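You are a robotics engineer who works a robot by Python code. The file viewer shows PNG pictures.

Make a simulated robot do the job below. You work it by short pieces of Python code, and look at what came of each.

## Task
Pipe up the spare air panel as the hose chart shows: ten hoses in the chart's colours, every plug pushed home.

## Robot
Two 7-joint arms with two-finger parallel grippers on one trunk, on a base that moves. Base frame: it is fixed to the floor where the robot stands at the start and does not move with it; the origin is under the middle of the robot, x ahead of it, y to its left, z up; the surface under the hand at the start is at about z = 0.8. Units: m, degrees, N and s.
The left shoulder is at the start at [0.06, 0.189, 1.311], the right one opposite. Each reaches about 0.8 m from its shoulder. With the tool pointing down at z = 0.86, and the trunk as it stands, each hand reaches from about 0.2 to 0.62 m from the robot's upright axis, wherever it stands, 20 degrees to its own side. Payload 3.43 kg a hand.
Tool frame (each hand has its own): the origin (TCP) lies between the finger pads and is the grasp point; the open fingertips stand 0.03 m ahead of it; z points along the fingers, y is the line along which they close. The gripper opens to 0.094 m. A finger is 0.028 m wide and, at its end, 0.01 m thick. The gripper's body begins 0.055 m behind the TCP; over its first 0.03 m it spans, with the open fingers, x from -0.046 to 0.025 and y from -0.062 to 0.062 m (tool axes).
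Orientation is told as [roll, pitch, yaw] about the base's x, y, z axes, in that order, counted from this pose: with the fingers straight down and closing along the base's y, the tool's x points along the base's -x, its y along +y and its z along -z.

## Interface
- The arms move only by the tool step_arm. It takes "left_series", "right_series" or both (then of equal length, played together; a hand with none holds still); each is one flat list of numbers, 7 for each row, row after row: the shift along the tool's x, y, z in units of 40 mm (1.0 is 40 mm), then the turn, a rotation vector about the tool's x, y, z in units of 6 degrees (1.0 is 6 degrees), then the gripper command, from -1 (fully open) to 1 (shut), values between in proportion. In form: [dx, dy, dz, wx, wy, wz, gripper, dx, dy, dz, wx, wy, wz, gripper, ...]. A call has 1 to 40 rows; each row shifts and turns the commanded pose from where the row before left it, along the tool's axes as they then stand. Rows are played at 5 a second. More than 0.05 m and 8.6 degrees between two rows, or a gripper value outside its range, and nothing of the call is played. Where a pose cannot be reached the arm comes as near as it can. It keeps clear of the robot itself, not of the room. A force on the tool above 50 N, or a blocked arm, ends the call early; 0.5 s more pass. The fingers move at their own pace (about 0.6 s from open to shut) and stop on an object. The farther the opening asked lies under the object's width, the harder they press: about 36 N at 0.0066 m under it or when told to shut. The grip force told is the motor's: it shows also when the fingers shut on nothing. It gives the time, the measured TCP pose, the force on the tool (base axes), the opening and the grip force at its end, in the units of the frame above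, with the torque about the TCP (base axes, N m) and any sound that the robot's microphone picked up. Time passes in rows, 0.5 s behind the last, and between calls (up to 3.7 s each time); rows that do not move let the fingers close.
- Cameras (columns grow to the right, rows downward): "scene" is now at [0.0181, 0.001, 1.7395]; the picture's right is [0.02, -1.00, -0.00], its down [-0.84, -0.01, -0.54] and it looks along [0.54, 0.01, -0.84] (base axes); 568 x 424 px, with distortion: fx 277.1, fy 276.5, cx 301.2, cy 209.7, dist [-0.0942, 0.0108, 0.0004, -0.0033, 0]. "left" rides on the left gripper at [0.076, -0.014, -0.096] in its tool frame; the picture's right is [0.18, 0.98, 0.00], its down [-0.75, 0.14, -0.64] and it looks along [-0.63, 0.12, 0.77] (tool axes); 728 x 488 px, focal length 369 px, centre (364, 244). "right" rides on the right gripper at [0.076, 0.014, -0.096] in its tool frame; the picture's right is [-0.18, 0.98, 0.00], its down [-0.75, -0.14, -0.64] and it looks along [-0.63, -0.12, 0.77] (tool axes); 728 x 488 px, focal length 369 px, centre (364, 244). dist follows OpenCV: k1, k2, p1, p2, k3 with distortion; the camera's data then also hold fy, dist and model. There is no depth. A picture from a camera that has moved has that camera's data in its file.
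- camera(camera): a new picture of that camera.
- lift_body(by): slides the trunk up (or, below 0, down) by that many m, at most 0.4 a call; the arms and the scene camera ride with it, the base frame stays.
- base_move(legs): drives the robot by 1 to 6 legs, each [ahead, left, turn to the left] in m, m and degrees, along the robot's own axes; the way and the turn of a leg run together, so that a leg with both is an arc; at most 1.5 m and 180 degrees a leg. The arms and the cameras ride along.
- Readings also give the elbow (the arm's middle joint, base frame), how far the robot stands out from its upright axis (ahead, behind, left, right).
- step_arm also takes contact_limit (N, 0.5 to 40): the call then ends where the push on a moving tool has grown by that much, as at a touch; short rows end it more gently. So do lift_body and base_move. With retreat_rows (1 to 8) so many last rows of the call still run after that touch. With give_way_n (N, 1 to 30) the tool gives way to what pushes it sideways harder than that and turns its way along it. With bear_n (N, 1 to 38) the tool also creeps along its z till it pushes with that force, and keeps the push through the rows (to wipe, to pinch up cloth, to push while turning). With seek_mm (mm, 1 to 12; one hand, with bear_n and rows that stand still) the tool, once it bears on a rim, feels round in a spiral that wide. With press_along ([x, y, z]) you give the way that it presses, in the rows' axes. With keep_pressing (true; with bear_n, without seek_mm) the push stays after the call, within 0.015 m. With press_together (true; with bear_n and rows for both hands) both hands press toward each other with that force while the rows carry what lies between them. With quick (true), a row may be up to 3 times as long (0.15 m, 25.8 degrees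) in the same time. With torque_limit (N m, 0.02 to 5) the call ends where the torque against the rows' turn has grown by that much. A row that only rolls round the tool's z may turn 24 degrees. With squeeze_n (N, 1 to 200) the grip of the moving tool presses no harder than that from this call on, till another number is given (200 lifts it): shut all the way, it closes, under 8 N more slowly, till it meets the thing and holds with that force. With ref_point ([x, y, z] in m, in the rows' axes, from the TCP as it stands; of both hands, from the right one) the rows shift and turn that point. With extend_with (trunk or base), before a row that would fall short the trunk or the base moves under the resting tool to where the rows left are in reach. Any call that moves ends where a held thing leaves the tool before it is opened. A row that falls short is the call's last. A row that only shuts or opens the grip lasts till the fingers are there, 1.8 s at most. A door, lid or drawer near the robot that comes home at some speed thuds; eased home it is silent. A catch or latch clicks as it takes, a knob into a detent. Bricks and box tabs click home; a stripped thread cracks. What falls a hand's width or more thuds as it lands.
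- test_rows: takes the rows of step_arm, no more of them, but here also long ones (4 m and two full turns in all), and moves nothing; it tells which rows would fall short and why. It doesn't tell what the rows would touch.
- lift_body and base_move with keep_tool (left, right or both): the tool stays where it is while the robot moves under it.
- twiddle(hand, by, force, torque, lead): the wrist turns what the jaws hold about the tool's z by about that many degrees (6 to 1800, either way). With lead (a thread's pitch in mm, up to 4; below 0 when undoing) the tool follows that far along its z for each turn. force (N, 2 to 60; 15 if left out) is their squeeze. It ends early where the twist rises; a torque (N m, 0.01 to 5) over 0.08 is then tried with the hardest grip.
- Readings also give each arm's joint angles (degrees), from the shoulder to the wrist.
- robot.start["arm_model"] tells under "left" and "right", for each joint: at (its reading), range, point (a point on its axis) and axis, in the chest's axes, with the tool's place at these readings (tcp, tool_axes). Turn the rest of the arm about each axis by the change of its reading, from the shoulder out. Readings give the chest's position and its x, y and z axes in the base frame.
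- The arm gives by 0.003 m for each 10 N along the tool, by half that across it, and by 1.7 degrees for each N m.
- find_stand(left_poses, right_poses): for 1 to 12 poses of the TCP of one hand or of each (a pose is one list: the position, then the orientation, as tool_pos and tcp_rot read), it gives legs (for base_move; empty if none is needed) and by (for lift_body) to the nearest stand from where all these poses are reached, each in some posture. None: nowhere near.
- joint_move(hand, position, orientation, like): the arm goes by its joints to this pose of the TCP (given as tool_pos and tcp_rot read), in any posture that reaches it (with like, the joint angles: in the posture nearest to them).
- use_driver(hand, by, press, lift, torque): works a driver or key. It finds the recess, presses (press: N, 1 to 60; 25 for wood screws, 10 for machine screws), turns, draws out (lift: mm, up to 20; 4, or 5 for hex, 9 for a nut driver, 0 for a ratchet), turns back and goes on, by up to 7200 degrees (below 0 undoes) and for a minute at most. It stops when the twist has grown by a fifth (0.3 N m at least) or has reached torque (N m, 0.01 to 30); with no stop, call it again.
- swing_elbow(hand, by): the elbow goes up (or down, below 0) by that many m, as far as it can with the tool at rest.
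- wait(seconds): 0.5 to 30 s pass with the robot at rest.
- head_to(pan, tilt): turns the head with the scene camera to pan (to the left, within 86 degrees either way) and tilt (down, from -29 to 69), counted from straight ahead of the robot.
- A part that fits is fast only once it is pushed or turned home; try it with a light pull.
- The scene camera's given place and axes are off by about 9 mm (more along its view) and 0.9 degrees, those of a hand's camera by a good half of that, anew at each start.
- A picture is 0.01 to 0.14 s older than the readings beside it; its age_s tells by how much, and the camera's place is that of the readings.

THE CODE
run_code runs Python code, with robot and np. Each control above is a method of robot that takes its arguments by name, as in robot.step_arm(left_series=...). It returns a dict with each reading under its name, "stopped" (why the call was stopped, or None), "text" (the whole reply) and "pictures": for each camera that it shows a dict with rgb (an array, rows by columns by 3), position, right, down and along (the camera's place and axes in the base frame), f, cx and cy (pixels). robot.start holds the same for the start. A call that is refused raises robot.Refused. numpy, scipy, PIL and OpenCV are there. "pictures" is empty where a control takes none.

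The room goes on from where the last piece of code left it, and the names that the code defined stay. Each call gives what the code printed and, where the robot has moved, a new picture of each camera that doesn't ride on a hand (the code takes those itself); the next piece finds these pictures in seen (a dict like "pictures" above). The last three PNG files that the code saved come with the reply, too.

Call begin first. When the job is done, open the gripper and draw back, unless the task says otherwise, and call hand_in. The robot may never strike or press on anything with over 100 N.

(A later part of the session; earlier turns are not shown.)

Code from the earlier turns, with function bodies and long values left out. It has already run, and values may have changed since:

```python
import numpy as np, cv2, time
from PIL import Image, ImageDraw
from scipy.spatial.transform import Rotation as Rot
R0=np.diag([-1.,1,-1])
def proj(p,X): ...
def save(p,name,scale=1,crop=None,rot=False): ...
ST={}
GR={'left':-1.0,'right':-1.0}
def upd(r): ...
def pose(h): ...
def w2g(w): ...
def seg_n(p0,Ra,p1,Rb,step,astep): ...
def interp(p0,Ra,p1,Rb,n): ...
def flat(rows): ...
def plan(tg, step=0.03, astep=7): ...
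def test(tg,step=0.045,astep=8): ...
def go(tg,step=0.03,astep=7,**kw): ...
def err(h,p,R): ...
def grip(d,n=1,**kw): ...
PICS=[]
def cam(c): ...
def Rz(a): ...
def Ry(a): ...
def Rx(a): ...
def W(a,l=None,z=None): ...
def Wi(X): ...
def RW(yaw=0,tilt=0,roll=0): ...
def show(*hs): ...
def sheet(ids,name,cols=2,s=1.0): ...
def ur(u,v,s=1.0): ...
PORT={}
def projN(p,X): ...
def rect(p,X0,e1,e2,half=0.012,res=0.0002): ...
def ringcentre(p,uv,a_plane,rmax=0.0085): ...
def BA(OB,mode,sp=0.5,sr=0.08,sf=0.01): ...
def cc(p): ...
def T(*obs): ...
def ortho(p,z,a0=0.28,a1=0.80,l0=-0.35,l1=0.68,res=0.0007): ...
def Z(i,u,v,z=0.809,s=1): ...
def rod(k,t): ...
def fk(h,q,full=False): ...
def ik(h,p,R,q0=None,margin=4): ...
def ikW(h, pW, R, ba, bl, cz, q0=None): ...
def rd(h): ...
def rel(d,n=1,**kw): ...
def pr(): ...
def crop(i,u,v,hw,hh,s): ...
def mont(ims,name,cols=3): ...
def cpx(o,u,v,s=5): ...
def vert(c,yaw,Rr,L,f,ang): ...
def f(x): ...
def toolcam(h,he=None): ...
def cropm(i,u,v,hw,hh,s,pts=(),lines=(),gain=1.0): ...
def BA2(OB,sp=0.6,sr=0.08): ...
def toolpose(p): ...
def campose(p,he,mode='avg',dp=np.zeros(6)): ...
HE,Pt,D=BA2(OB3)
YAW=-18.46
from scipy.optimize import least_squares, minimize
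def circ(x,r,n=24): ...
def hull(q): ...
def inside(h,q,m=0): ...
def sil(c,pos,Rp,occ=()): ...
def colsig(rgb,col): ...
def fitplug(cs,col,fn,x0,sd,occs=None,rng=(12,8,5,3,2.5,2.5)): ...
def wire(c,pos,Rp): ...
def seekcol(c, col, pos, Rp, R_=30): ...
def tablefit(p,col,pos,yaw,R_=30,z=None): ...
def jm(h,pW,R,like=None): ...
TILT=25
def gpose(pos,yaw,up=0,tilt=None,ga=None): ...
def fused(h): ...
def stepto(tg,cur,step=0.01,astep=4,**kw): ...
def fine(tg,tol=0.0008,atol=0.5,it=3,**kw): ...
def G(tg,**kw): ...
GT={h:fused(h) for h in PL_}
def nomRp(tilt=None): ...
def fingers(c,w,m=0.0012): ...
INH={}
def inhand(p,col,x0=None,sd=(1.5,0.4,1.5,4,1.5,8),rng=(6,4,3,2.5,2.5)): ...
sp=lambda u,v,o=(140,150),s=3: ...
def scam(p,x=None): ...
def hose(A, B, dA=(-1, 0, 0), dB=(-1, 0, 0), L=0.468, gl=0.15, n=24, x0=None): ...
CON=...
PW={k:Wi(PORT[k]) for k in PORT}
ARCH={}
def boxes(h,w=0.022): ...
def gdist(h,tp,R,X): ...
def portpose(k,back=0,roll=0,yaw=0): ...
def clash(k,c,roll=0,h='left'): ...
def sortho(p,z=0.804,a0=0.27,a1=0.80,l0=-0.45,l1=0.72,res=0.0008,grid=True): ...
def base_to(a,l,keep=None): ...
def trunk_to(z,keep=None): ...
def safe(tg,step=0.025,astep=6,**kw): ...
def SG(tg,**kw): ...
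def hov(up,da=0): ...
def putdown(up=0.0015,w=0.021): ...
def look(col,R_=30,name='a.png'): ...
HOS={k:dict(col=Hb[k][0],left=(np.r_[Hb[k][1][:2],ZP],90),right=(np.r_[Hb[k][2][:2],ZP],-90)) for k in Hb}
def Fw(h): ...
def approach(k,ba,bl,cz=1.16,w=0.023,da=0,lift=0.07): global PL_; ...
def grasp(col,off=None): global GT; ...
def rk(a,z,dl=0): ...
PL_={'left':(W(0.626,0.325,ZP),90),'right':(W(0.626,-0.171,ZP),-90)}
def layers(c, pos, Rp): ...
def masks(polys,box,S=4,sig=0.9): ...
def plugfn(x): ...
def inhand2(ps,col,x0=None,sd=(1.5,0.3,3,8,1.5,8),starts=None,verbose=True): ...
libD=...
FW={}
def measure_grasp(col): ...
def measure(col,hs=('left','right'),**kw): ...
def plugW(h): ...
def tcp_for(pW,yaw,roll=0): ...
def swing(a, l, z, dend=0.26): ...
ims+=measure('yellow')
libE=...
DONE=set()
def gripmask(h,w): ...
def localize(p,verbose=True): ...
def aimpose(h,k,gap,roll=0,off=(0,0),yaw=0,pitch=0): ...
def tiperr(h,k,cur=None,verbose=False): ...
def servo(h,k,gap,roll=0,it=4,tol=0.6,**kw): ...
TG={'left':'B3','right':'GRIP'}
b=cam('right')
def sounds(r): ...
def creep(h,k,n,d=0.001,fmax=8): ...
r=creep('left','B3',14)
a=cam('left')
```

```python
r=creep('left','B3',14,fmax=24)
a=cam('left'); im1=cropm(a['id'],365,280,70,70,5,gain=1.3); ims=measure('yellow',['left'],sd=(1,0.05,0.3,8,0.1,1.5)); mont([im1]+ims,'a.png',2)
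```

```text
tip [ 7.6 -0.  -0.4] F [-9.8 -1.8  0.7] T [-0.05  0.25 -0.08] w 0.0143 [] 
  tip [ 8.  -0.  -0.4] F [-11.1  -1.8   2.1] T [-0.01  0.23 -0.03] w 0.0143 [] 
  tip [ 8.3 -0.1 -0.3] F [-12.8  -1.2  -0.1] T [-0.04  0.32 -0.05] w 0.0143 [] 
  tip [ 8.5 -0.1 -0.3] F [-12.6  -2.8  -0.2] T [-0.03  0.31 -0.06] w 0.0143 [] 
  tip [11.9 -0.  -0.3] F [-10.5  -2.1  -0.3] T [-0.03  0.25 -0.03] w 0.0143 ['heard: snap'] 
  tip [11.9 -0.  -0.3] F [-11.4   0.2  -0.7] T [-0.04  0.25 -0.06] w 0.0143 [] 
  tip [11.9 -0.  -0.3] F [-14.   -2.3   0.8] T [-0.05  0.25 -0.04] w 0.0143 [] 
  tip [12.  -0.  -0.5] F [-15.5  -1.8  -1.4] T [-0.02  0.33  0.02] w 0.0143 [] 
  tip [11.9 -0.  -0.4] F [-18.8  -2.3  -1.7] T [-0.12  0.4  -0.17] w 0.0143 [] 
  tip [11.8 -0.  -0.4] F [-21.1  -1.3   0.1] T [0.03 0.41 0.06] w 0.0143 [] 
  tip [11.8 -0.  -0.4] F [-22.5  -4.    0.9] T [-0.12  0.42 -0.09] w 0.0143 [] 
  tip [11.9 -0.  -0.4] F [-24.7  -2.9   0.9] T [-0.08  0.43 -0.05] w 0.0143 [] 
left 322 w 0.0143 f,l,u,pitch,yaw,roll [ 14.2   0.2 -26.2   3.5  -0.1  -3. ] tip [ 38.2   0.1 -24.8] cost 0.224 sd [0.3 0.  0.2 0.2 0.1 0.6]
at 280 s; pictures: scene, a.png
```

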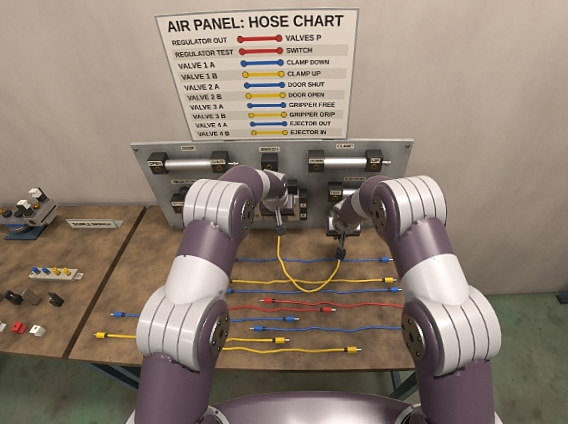

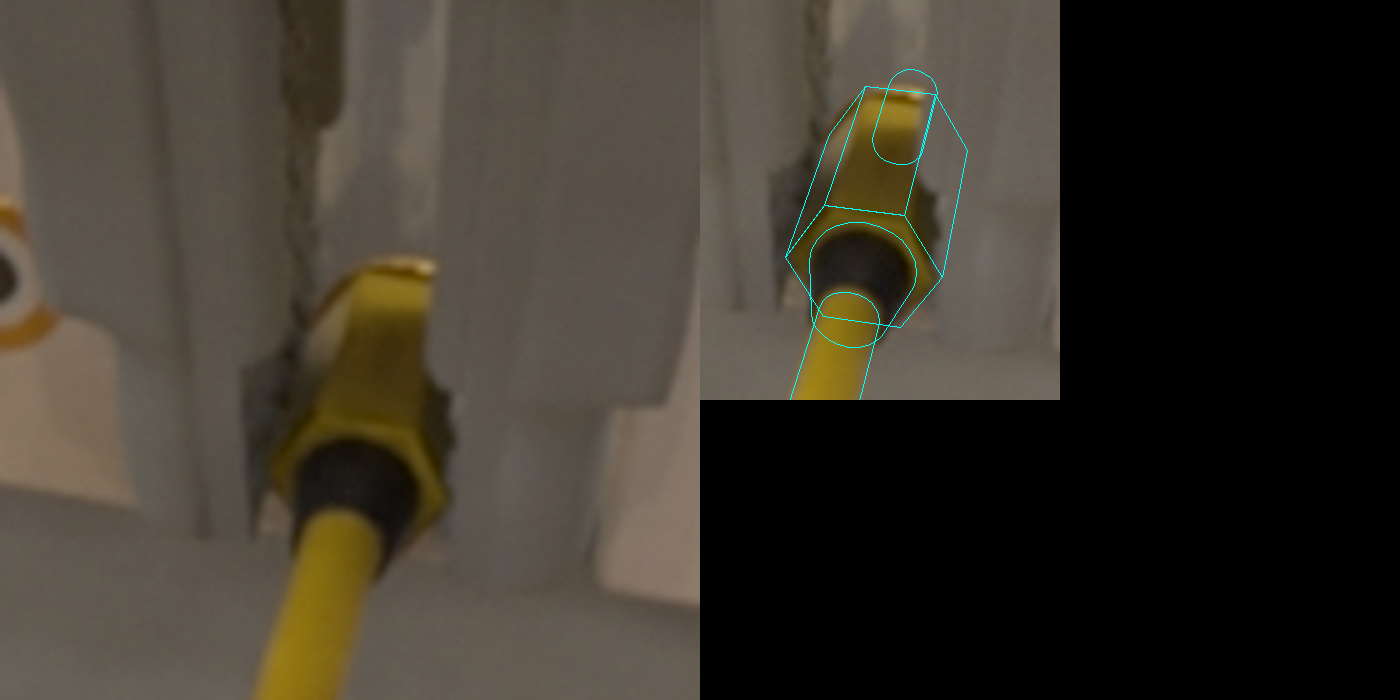

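```python
libF=r'''
def axial(h,d,n=1,**kw):
    return upd(robot.step_arm(**{h+'_series':[*map(float,pose(h)[1].T@W(d,0,0)/0.04/n),0,0,0,GR[h]]*n+[0,0,0,0,0,0,GR[h]]*3},**kw))
def Fm(h): return Wi(ST.get(h+'_mean force',ST[h+'_force']))
def toforce(h,k,f,it=6,kk=2300):
    for i in range(it):
        F=Fm(h)
        if abs(F[0]-f)<1.2: break
        r=axial(h,float(np.clip((F[0]-f)/kk,-0.006,0.006)),n=2); e,_=tiperr(h,k); print('   tip',e.round(1),'F',Fm(h).round(1),ST[h+'_width'],sounds(r))
    return e if i else tiperr(h,k)[0]
'''
open('libF.py','w').write(libF); exec(libF)
INH['left']=(*plugfn([13,0.1,-26.5,0.3,0,0]),np.array([13,0.1,-26.5,0.3,0,0]))
toforce('left','B3',0); toforce('left','B3',4); toforce('left','B3',0)
grip({'left':w2g(0.021)},n=2); axial('left',-0.003,n=2); print(tiperr('left','B3'),Fm('left'))
grip({'left':1}); show('left'); axial('left',0); print(tiperr('left','B3'),Fm('left'))
toforce('left','B3',-17); toforce('left','B3',0)
```

```text
tip [12.  -0.  -0.4] F [-11.5  -1.9  -1.1] 0.0143 []
   tip [12.  -0.  -0.3] F [ 1.2 -2.4 -3.8] 0.0143 []
   tip [12.  -0.  -0.3] F [ 6.5 -2.1 -4. ] 0.0143 []
   tip [12.  -0.  -0.3] F [ 4.3 -2.  -3.8] 0.0143 []
   tip [11.9 -0.  -0.3] F [-0.8 -0.5 -3. ] 0.0143 []
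(array([ 9.6848, -0.2141, -0.3312]), array([-0.0321, -0.326 ])) [-0.2593  0.0505 -0.24  ]
left W [0.6999 0.1667 0.9357] rpy [ -0.3 -24.4   0.2] F [-0.5  0.6  0.2] w 0.0148 gf 36.1 j [-11.3, 49.6, 4.9, 75.2, -9.7, 26.4, 18.9]
(array([ 9.675 ,  0.5351, -0.4515]), array([-0.0044, -0.3118])) [-0.6611  0.4646  0.21  ]
   tip [10.2  0.4 -0.5] F [-10.6   1.7   1.9] 0.0148 []
   tip [10.3  0.3 -0.5] F [-17.4  -0.3   2.7] 0.0148 []
   tip [10.3  0.3 -0.5] F [-4.4  0.2  0.7] 0.0148 []
   tip [10.3  0.3 -0.5] F [-0.  -0.2  0.2] 0.0148 []
at 293 s; pictures: scene
```

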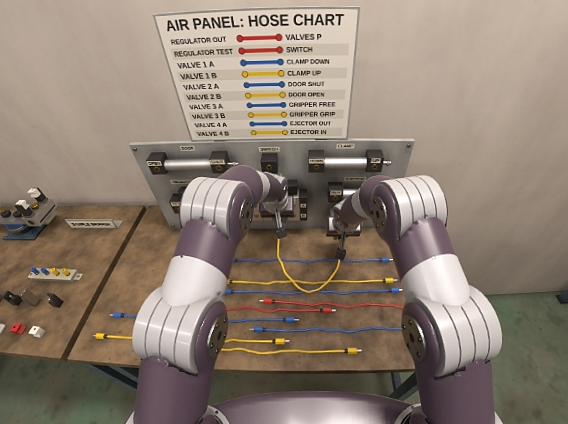

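```python
libG=r'''
LOG={}
def plug_in(h,k,col,roll=0,remeasure=True,**kw):
    ims=measure(col,[h]) if remeasure else []
    if ims: mont(ims,'c.png',1)
    x=INH[h][2]
    if remeasure and (ST[h+'_width']<0.0137 or abs(x[3])>4 or abs(x[2]+26.3)>1.5): raise RuntimeError('plug shifted in the hand')
    e=servo(h,k,0.004,roll,**kw)
    if np.linalg.norm(e[1:]-np.array(kw.get('off',(0,0)))*1000)>1.3 or e[0]<-7: raise RuntimeError('not aligned')
    return push_home(h,k,e)
def push_home(h,k,e):
    snap=False
    r=axial(h,(-e[0]+2.5)/1000,n=5,contact_limit=7); e,_=tiperr(h,k); print('   tip',e.round(1),'F',Fm(h).round(1),r['stopped'] or '')
    for i in range(16):
        F=Fm(h)
        if e[0]<1.3 and F[0]<-7: axial(h,-0.006,n=2); raise RuntimeError('on the rim')
        if F[0]<-21 or (snap and F[0]<-15): break
        if np.linalg.norm(F[1:])>9: raise RuntimeError('side force')
        r=axial(h,0.002,n=2); e,_=tiperr(h,k); s=sounds(r); snap|=any('snap' in q or 'click' in q for q in s)
        print('   tip',e.round(1),'F',Fm(h).round(1),ST[h+'_width'],s)
    LOG[k]=dict(snap=snap,depth=round(float(e[0]),1),F=round(float(Fm(h)[0]),1))
    if not snap: toforce(h,k,0); raise RuntimeError('no snap')
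    e2=toforce(h,k,3.5,kk=2300); LOG[k].update(pull=round(float(Fm(h)[0]),1),depth_pull=round(float(e2[0]),1))
    toforce(h,k,0); print(k,LOG[k]); DONE.add(k)
def release(h,w=0.021,up=0.035,back=0.012):
    grip({h:w2g(w)},n=2); tp,tR=pose(h); N=tR@nomRp(); d=N[:,2]*up-N[:,0]*back
    r=rel({h:Wi(d)},n=6,contact_limit=4)
    if r['stopped']: print(r['stopped']); raise RuntimeError('release stopped')
'''
open('libG.py','w').write(libG); exec(libG)
DONE.add('B3'); LOG['B3']=dict(snap=True,depth=12,pull=6.5)
release('left'); p1=cam('left')
safe({'left':[(W(0.63,0.27,1.02),RW(0,20))]}); p2=cam('left')
plug_in('right','GRIP','yellow')
sheet([p1['id'],p2['id'],cam('right')['id']],'b.png')
```

```text
right 336 w 0.015 f,l,u,pitch,yaw,roll [ 14.2   0.1 -25.9  -1.3  -0.1   5.3] tip [ 38.2   0.  -26.5] cost 0.226 sd [0.1 0.  0.1 0.1 0.1 0.4]
  right GRIP tip [-24.1  -0.1  -1. ] ang [ 0.  -0.2] F [-0.4 -0.4  0.2]
  right GRIP tip [-3.2 -1.5 -1.8] ang [-0.  -0.1] F [-0.   0.6  0.1]
  right GRIP tip [-4.5  0.2  0.6] ang [-0.3  0.2] F [ 0.4 -0.8 -0.5]
  right GRIP tip [-5.3  0.2  0.7] ang [0.2 0.1] F [-0.6 -1.  -1.6]
  right GRIP tip [-3.5  0.2 -0.3] ang [0.1 0.1] F [-0.6 -0.2 -0.5]
   tip [ 1.   0.1 -0.3] F [-2.4  1.4 -0.6] 
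   tip [ 2.1 -0.  -0.3] F [-4.1  2.  -0.2] 0.015 []
   tip [ 4.9 -0.1 -0.3] F [-4.7  1.8  0.2] 0.015 []
   tip [5.2 0.3 0.3] F [-8.6  0.1  0.6] 0.015 []
   tip [ 7.  -0.3 -0.5] F [-11.2   1.3   1.4] 0.015 []
   tip [ 7.2 -0.2 -0.3] F [-11.4   0.6  -0.4] 0.015 []
   tip [ 9.7  0.1 -0.1] F [-9.2  0.3 -0.3] 0.015 ['heard: snap']
   tip [11.1  0.  -0.1] F [-10.4   0.1  -0. ] 0.015 []
   tip [10.9  0.2  0. ] F [-16.4   0.5   1.1] 0.015 []
   tip [10.7  0.3  0.1] F [-5.2 -1.5 -1.1] 0.015 []
   tip [10.5  0.3  0.3] F [ 4.3 -0.6 -3.6] 0.015 []
   tip [10.3  0.4  0.4] F [-0.  -0.5 -3. ] 0.015 []
GRIP {'snap': True, 'depth': 10.9, 'F': -16.4, 'pull': 4.3, 'depth_pull': 10.5}
at 315 s; pictures: scene, c.png, b.png
```

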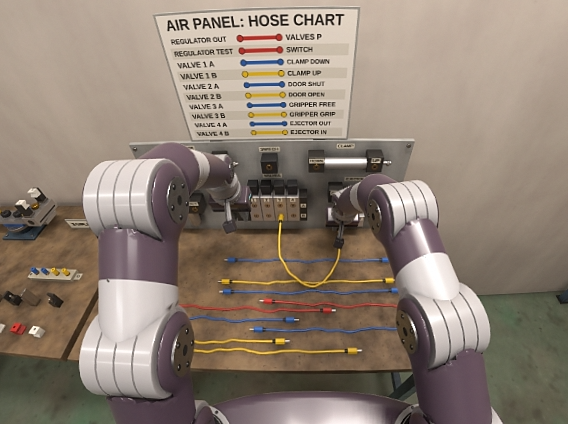

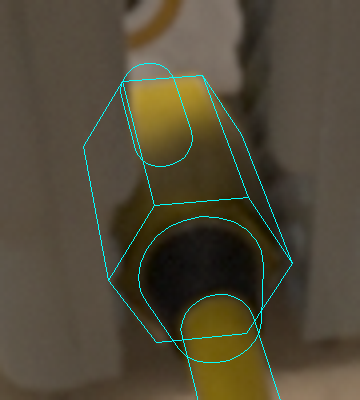

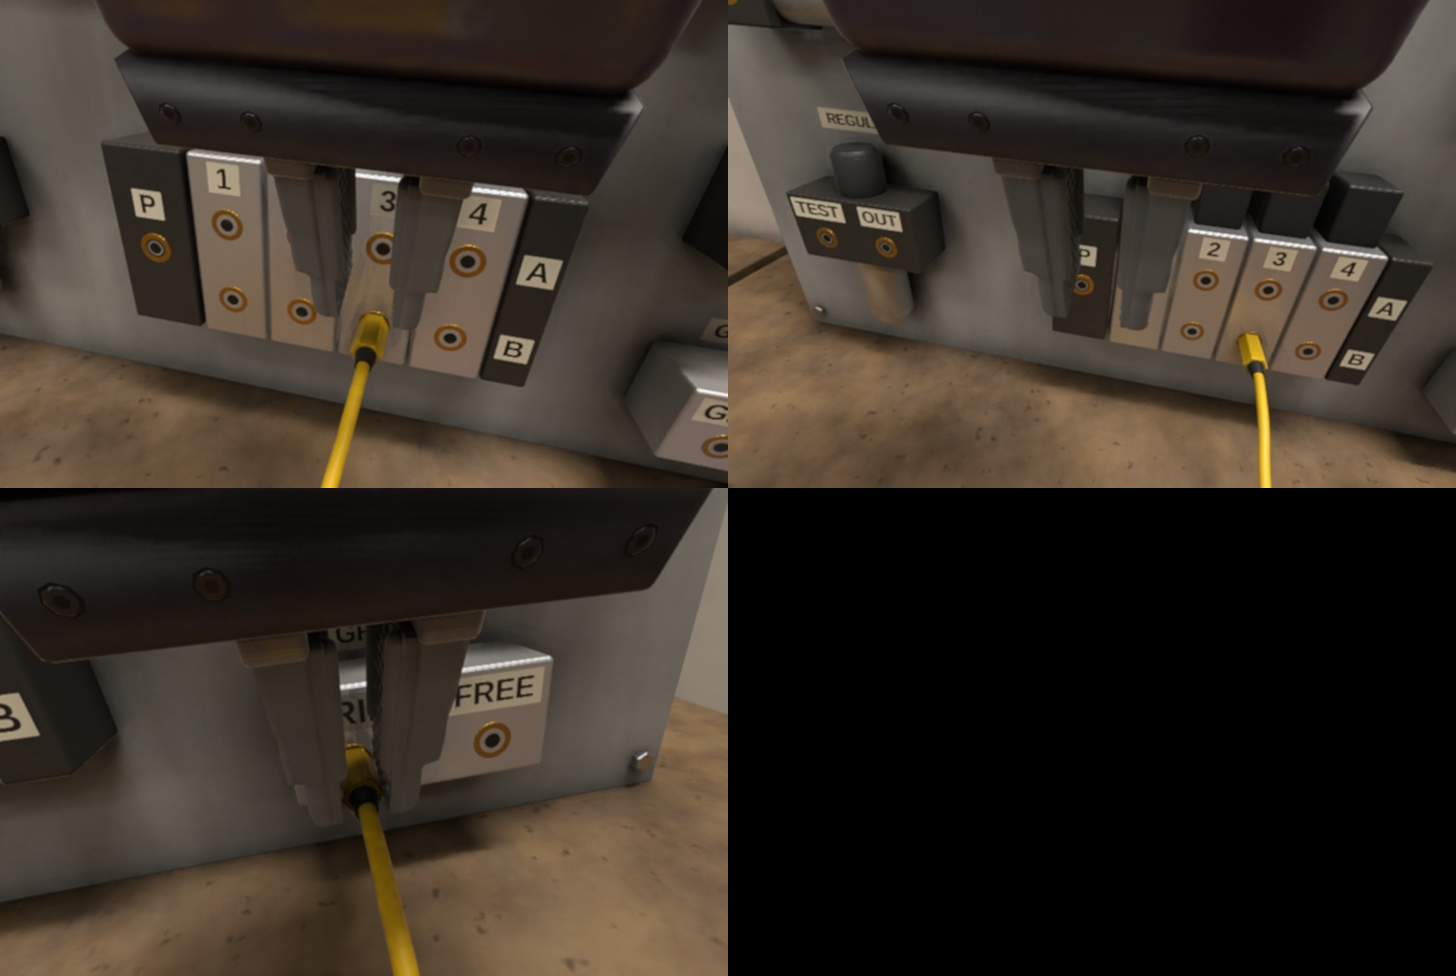

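```python
release('right')
safe({'right':[(W(0.66,-0.08,0.96),RW(0,25)),(W(0.67,-0.10,0.92),RW(55,25))],'left':[(W(0.64,0.26,1.0),RW(-20,22)),(W(0.675,0.235,0.95),RW(-55,25))]}); show()
def portview(p,k,col,s=6,hw=45):
    c=cc(p); pos=PORT[k]-W(0.012,0,0); q=np.array([727,487])-projN(c,pos)
    return cropm(p['id'],q[0],q[1],hw,hw,s,gain=1.3,pts=[projN(c,PORT[k]),projN(c,PORT[k]-W(0.024,0,0)),projN(c,PORT[k]-W(0.032,0,0))])
a=cam('left');b=cam('right'); sheet([a['id'],b['id']],'b.png')
mont([portview(a,'B3','yellow'),portview(b,'GRIP','yellow')],'a.png',2)
```

```text
left W [0.6741 0.2333 0.9475] rpy [  0.  -24.7 -54.9] F [ 0.3  0.5 -0.6] w 0.0203 gf 0.1 j [4.6, 47.4, 8.1, 72.2, 31.5, 43.9, -81.3]
right W [ 0.6696 -0.1006  0.9186] rpy [ -0.1 -25.1  55.3] F [-0.1 -0.1  0.3] w 0.0213 gf 0.0 j [6.9, 48.1, 10.7, 73.3, 35.1, 40.7, -87.4]
at 321 s; pictures: scene, b.png, a.png
```

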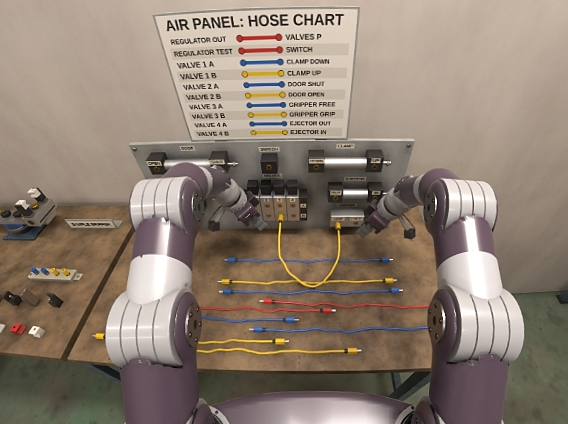

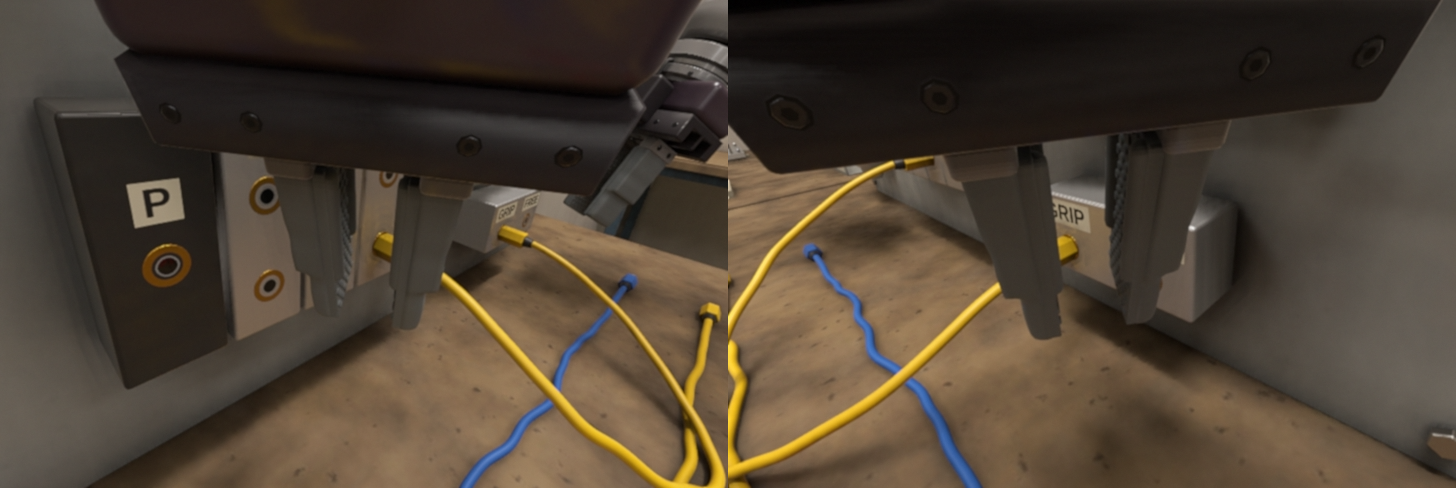

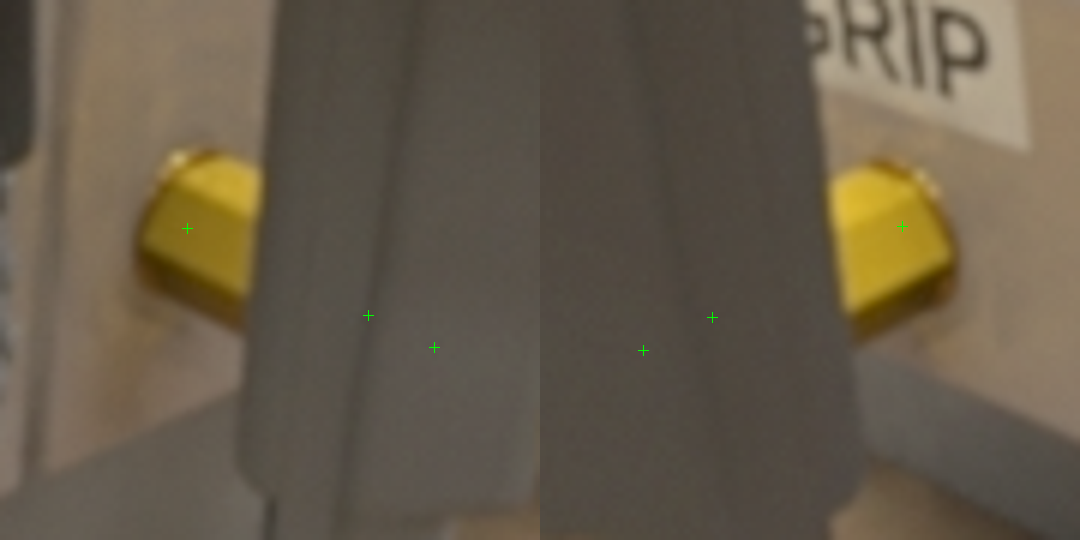

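```python
def mkarch(c,gl=0.135):
    a_,b_=c.split('-'); X=hose(PW[a_]-[0.032,0,0],PW[b_]-[0.032,0,0],gl=gl,L=0.456)
    X=np.vstack([PW[a_],X,PW[b_]]); t=np.arange(len(X)); tt=np.linspace(0,len(X)-1,120); return np.stack([np.interp(tt,t,X[:,k]) for k in range(3)],1)
for c in CON: ARCH[c]=mkarch(c)
def installed(): return [c for c in CON if all(k in DONE for k in c.split('-'))]
def pathclear(tg,start=None):
    out={}
    for h in tg:
        cur=pose(h) if start is None else start[h]; best=(1,)
        for j,t in enumerate(tg[h]):
            for p,R in interp(*cur,*t,seg_n(*cur,*t,0.008,4)):
                for c in installed():
                    d,n=gdist(h,Wi(p),Rz(-YAW)@R,ARCH[c])
                    if d<best[0]: best=(round(float(d),3),n,c,j,Wi(p).round(3))
            cur=t
        out[h]=best
    return out
def overlay(p,name,cs=None,s=1.5):
    im=Image.fromarray(p['rgb']); im=im.resize((int(im.width*s),int(im.height*s)),Image.BICUBIC); d=ImageDraw.Draw(im); c=scam(p) if p['cam']=='scene' else cc(p)
    for k in cs or installed(): d.line([tuple((proj(c,W(x))+.5)*s) for x in ARCH[k] if (W(x)-c['position'])@c['along']>0.03],fill=(0,255,255))
    (im if p['cam']=='scene' else im.rotate(180)).save(name)
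overlay(a,'c.png')
GA=0.0165
def swing(a,l,z,dend=0.26,dz=0,check=True):
    tg={'left':[],'right':[]}
    for th in (0,25,50,70,90):
        t=np.radians(th); d=(0.456*np.sinc(t/np.pi)+0.04*np.cos(t))*0.975
        if th==90: d=dend
        if th==70: d=min(d,0.5*(dend+0.42))
        for h,s in (('left',1),('right',-1)): tg[h].append(tcp_for([a,l+s*d/2,z+s*dz/2*(th/90)**2],s*(90-th)))
    print('swing clear',pathclear(tg)); safe(tg,step=0.025,astep=6)
tg={'left':[(W(0.63,0.29,1.03),RW(0,20)),(W(0.60,0.33,1.02),RW(50,22)),(W(0.60,0.33,0.99),RW(90,25))],'right':[(W(0.63,-0.12,1.03),RW(0,20)),(W(0.60,-0.17,1.02),RW(-50,22)),(W(0.60,-0.17,0.99),RW(-90,25))]}
safe({h:tg[h][:1] for h in tg}); base_to(0.11,0.08,keep='both'); trunk_to(1.17,keep='both'); print(pathclear(tg)); safe({h:tg[h][1:] for h in tg}); show()
PL_={h:HOS[1][h] for h in ('left','right')}
print(pathclear({h:[hov(0.07)[h],hov(0)[h]] for h in PL_}))
```

```text
base None [0.1136 0.08   1.1034] -18.2
trunk None 1.1689
{'left': (0.122, 'cam', 'B3-GRIP', 2, array([0.6 , 0.33, 0.99])), 'right': (0.153, 'tip', 'B3-GRIP', 0, array([ 0.63, -0.12,  1.03]))}
left W [0.6007 0.3302 0.9881] rpy [  0.4 -25.   90.2] F [ 0.5 -0.2  0.4] w 0.0203 gf 0.0 j [-3.8, 29.8, 27.6, 83.1, -35.2, 47.2, 119.8]
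right W [ 0.6    -0.1694  0.9894] rpy [  0.3 -24.9 -90. ] F [-0.   0.4  0.7] w 0.0213 gf 0.1 j [-3.1, 29.3, 27.0, 85.1, -35.9, 45.8, 120.5]
{'left': (-0.006, 'cam', 'B3-GRIP', 1, array([0.627, 0.31 , 0.834])), 'right': (-0.001, 'cam', 'B3-GRIP', 1, array([ 0.625, -0.152,  0.834]))}
at 332 s; pictures: scene, c.png
```

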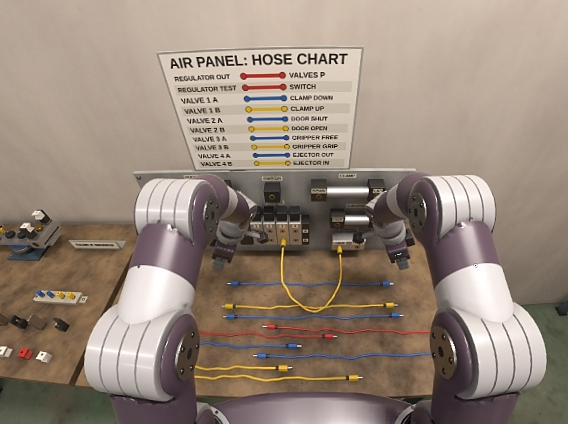

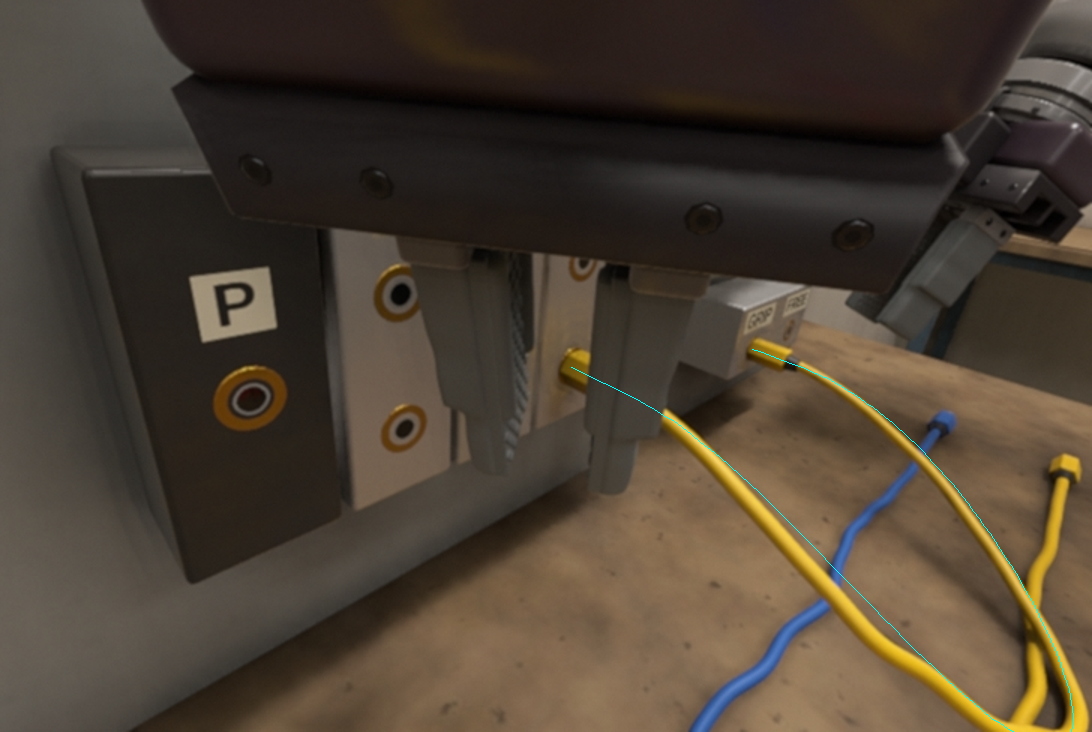

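```python
GR['left']=GR['right']=w2g(0.024)
safe({h:[hov(0.07)[h],hov(0.035)[h]] for h in PL_},step=0.015); look('blue'); save(cam('scene'),'c.png',3,crop=(150,170,450,350))
```

```text
left plug [0.625  0.3272 0.8072] moved [-1.6  0.2] yaw 90.5 0.27 83 95
right plug [ 0.625  -0.1701  0.8072] moved [ 0.3 -1.2] yaw -91.1 0.26 96 114
at 335 s; pictures: scene, b.png, a.png, c.png
```

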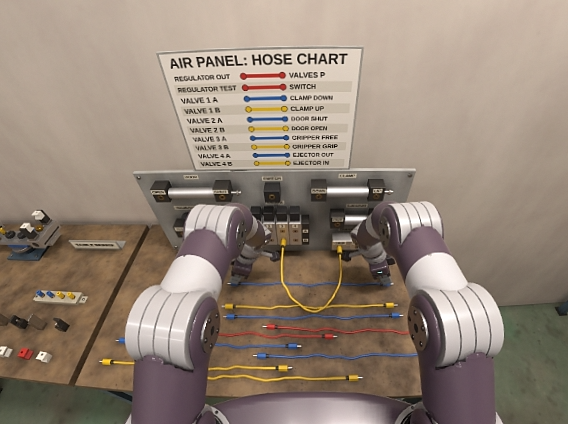

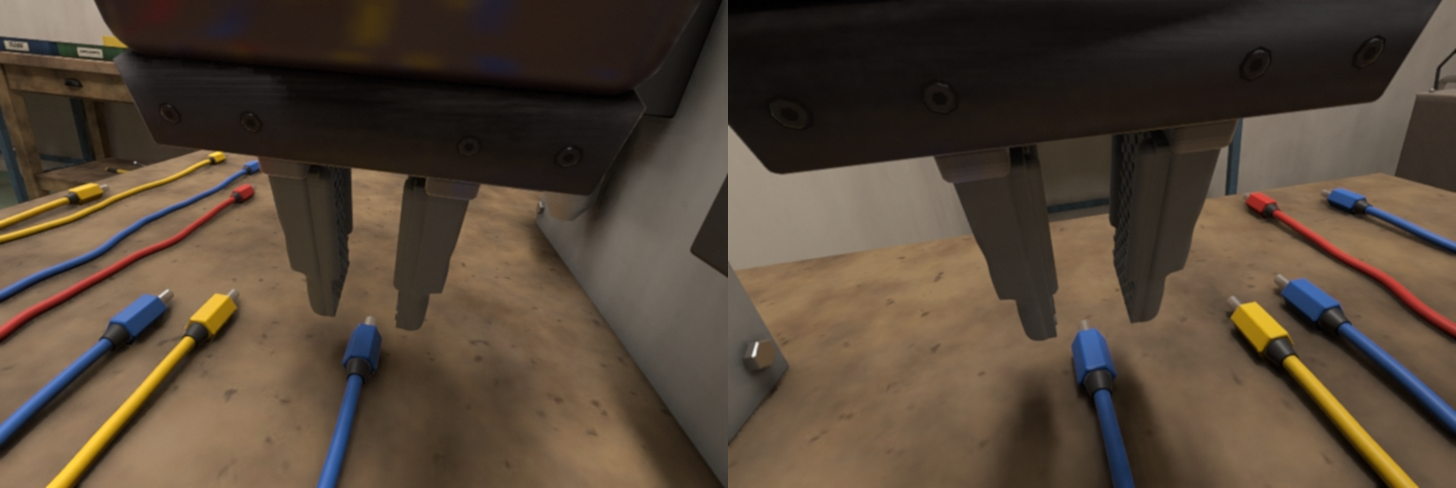

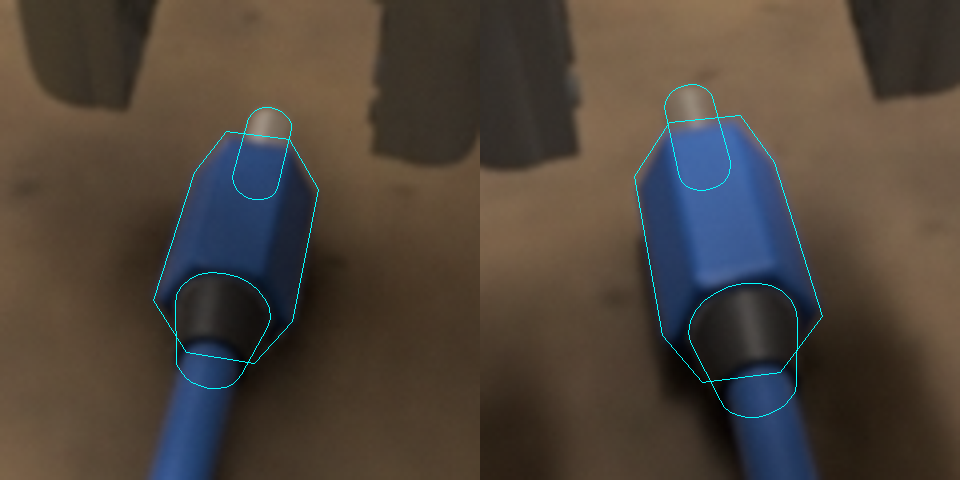

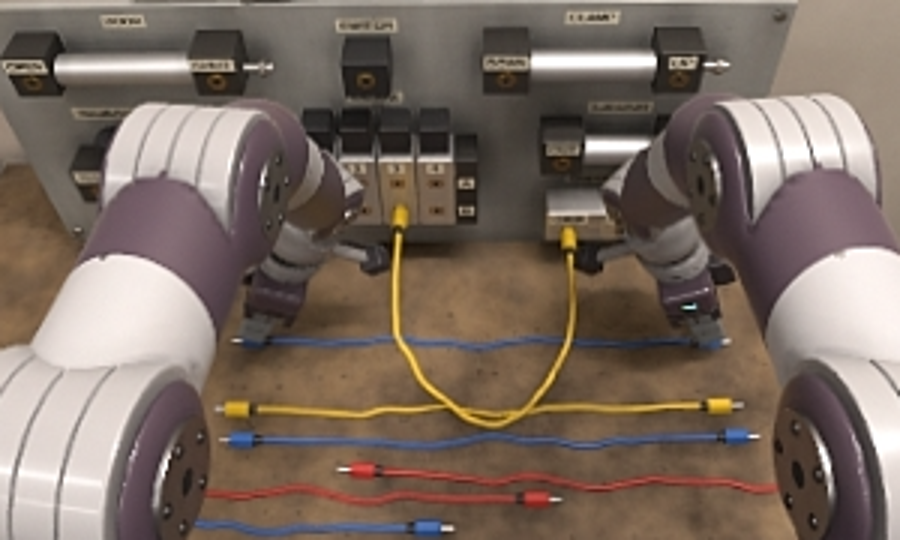

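```python
grasp('blue'); ims=measure_grasp('blue')
rel({'left':[0,-0.001,0.022],'right':[0,0.001,0.022]},n=3); show()
r=upd(robot.base_move(legs=[[-0.14,0,0]],contact_limit=6)); print(r['stopped']); show()
save(cam('scene'),'c.png',3,crop=(150,150,450,350)); mont(ims,'a.png',2)
```

```text
{'left': (array([-0.5,  1.3, -0.1]), array([-0.1, -0.1, -0.2])), 'right': (array([0.1, 0.1, 0.5]), array([ 0. ,  0.1, -0.2]))}
{'left': (array([ 0.1, -0.9, -0.8]), array([-0.1, -0.2,  0.1])), 'right': (array([ 1.8, -1.2, -0.6]), array([-0.1, -0.1, -0.1]))}
left touch [0.6242 0.3121 0.8343] [ 1.2 -0.5  3.2]
right touch [ 0.6237 -0.1531  0.8325] [-1.2 -0.8  5.8]
left w 0.0146 by grasp [ 16.   -0.2 -25.7]
right w 0.0145 by grasp [ 15.9   2.  -26.8]
left 390 w 0.0146 f,l,u,pitch,yaw,roll [ 16.7   0.2 -26.3   0.3   0.3  -5.1] tip [ 40.7   0.3 -26.1] cost 0.278 sd [0.1 0.  0.  0.2 0.1 0.5]
right 391 w 0.0145 f,l,u,pitch,yaw,roll [ 13.3   0.1 -26.4  -0.4  -0.3   3. ] tip [ 37.3  -0.  -26.5] cost 0.308 sd [0.1 0.  0.  0.1 0.1 0.3]
{'left': np.float64(16.342393033369895), 'right': np.float64(14.618509629295765)}
left W [0.6245 0.3101 0.8554] rpy [  0.3 -25.2  90.7] F [-1.  -0.2  0. ] w 0.0146 gf 36.1 j [-6.1, 51.7, 30.2, 66.7, -39.3, 41.7, 128.7]
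right W [ 0.6247 -0.1518  0.8565] rpy [ -0.1 -25.  -90.8] F [ 0.7 -0.3  0.3] w 0.0145 gf 35.9 j [-5.1, 51.4, 29.6, 68.4, -39.8, 40.9, 129.1]
None
left W [0.4859 0.311  0.8551] rpy [  0.3 -25.1  91. ] F [ 0.3 -0.1 -0.4] w 0.0146 gf 35.8 j [-6.1, 51.7, 30.2, 66.7, -39.3, 41.7, 128.6]
right W [ 0.4871 -0.1511  0.8574] rpy [ -0.1 -25.  -90.4] F [-0.6  0.2 -0.3] w 0.0145 gf 36.2 j [-5.1, 51.4, 29.5, 68.3, -39.7, 41.0, 129.1]
at 352 s; pictures: scene, c.png, a.png
```

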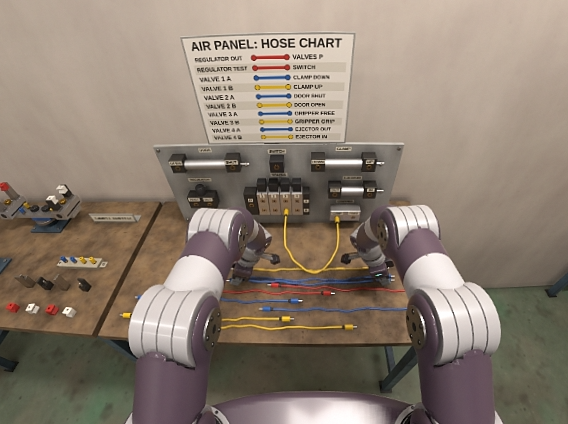

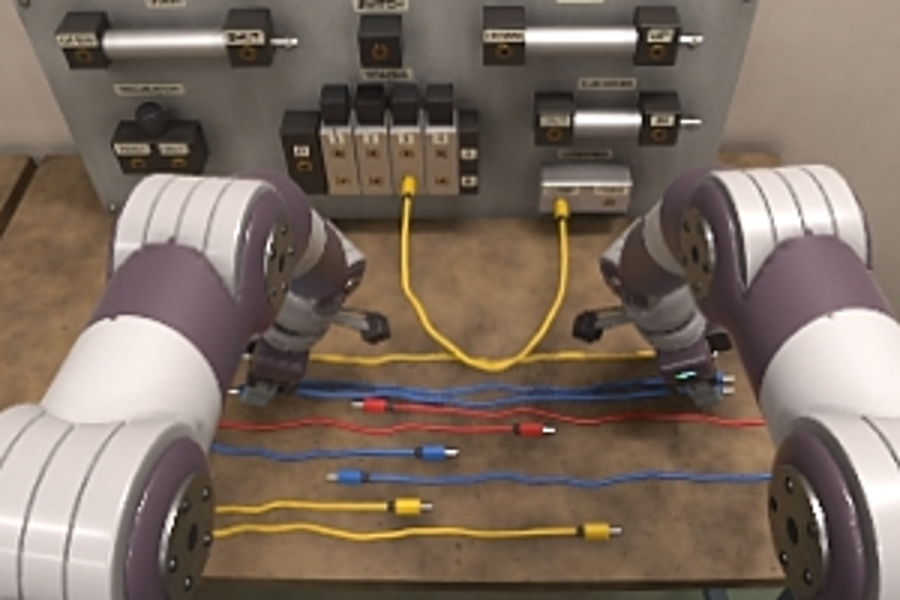

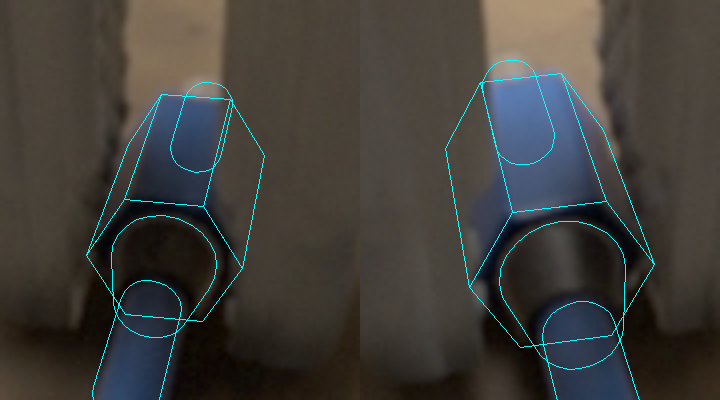

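```python
rel({'left':[0,-0.004,0.10],'right':[0,0.004,0.10]},n=4)
swing(0.50,0.06,1.02,0.25,dz=0.04); show()
base_to(0.06,0.045); trunk_to(1.11,keep='both'); show()
ims=measure('blue'); mont(ims,'a.png',2)
TG={'left':'A3','right':'FREE'}
def above(h,k,gap,up,roll=0): p,R=aimpose(h,k,gap,roll); return p+[0,0,up],R
tg={h:[above(h,TG[h],0.06,0.05),above(h,TG[h],0.03,0.015),above(h,TG[h],0.022,0)] for h in TG}; print(pathclear(tg)); safe(tg,step=0.015); show()
a=cam('left');b=cam('right'); sheet([a['id'],b['id']],'b.png')
```

```text
swing clear {'left': (0.137, 'cam', 'B3-GRIP', 0, array([0.488, 0.305, 0.963])), 'right': (0.168, 'cam', 'B3-GRIP', 0, array([ 0.489, -0.148,  0.964]))}
Traceback (most recent call last):
  File "code62", line 3, in <module>
    swing(0.50,0.06,1.02,0.25,dz=0.04); show()
    ~~~~~^^^^^^^^^^^^^^^^^^^^^^^^^^^^^
  File "code59", line 32, in swing
    print('swing clear',pathclear(tg)); safe(tg,step=0.025,astep=6)
                                        ~~~~^^^^^^^^^^^^^^^^^^^^^^^
RuntimeError: left hand would fall short: row 3 (row 3: joint 6 at its end (1 is at the shoulder); short by 0.017 m and 0.0 degrees; another posture of the arm reaches the last pose; with extend_with the robot looks for a place from which the rows are in reach)
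at 353 s; pictures: scene
```

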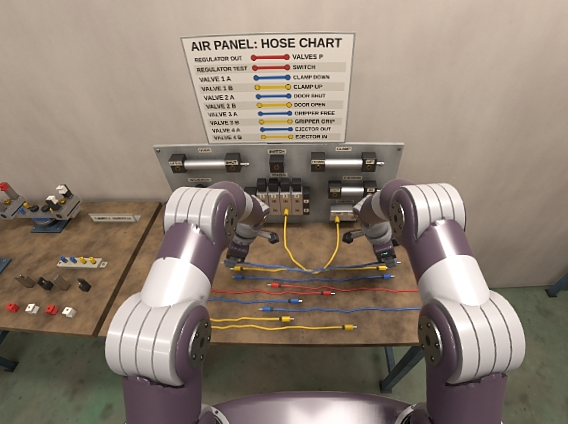

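```python
def swingpath(a,l,z,dend=0.26,dz=0):
    tg={'left':[],'right':[]}; c0=0.5*(plugW('left')+plugW('right')); c1=np.array([a,l,z])
    for th in (10,30,50,70,90):
        t=np.radians(th); d=(0.456*np.sinc(t/np.pi)+0.04*np.cos(t))*0.975; c=c0+(c1-c0)*th/90
        if th==90: d=dend
        if th==70: d=min(d,0.5*(dend+0.42))
        for h,s in (('left',1),('right',-1)): tg[h].append(tcp_for(c+[0,s*d/2,s*dz/2*(th/90)**2],s*(90-th)))
    return tg
def swing(*a,**k):
    tg=swingpath(*a,**k); print('swing clear',pathclear(tg)); safe(tg,step=0.025,astep=6)
swing(0.52,0.06,1.02,0.25,dz=0.04); show()
base_to(0.06,0.045); trunk_to(1.11,keep='both'); show()
ims=measure('blue'); mont(ims,'a.png',2)
TG={'left':'A3','right':'FREE'}
def above(h,k,gap,up,roll=0): p,R=aimpose(h,k,gap,roll); return p+[0,0,up],R
tg={h:[above(h,TG[h],0.06,0.05),above(h,TG[h],0.03,0.015),above(h,TG[h],0.022,0)] for h in TG}; print(pathclear(tg)); safe(tg,step=0.015); show()
a=cam('left');b=cam('right'); sheet([a['id'],b['id']],'b.png')
```

```text
swing clear {'left': (0.139, 'cam', 'B3-GRIP', 0, array([0.487, 0.306, 0.959])), 'right': (0.168, 'cam', 'B3-GRIP', 0, array([ 0.488, -0.146,  0.959]))}
left W [0.5046 0.1874 1.0651] rpy [ -0.1 -24.9  -0. ] F [-0.2  0.2  0.1] w 0.0146 gf 35.9 j [-12.4, 20.9, 15.9, 99.0, -14.2, 20.3, 24.0]
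right W [ 0.5063 -0.067   1.0253] rpy [  0.2 -25.   -0. ] F [-0.   0.3  0.1] w 0.0145 gf 36.1 j [-5.7, 27.5, 10.5, 106.6, -13.8, 10.7, 19.4]
base None [0.0629 0.0485 1.1689] -18.0
trunk None 1.112
left W [0.5926 0.1573 1.0667] rpy [ -0.  -25.1  -0.1] F [0.8 0.4 0. ] w 0.0146 gf 35.8 j [-12.5, 16.7, 13.1, 96.3, -10.3, 29.5, 19.7]
right W [ 0.5923 -0.0959  1.0264] rpy [  0.2 -25.   -0.1] F [-0.4  0.6 -0.8] w 0.0145 gf 35.9 j [-5.7, 22.2, 7.4, 105.7, -7.5, 19.9, 12.9]
left 393 w 0.0146 f,l,u,pitch,yaw,roll [ 16.4   0.  -25.9  -0.4   0.3  -4.3] tip [ 40.4   0.2 -26.1] cost 0.310 sd [0.1 0.  0.1 0.1 0.1 0.4]
right 394 w 0.0145 f,l,u,pitch,yaw,roll [ 14.7   0.1 -26.9  -0.5  -0.3   4.4] tip [ 38.7  -0.1 -27. ] cost 0.351 sd [0.1 0.  0.1 0.1 0.1 0.3]
{'left': (0.038, 'tip', 'B3-GRIP', 2, array([0.665, 0.165, 0.98 ])), 'right': (0.035, 'tip', 'B3-GRIP', 2, array([ 0.666, -0.08 ,  0.898]))}
left W [0.6646 0.1662 0.9791] rpy [ -0.  -25.4  -0. ] F [-0.2  0.3  0.5] w 0.0146 gf 36.2 j [-9.8, 35.2, 14.2, 82.1, -9.9, 23.5, 17.4]
right W [ 0.6658 -0.0782  0.8986] rpy [  0.1 -25.5  -0.1] F [ 1.4  0.6 -0.1] w 0.0145 gf 35.7 j [-6.9, 45.8, 11.2, 86.3, -16.1, 11.7, 22.6]
at 364 s; pictures: scene, a.png, b.png
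```

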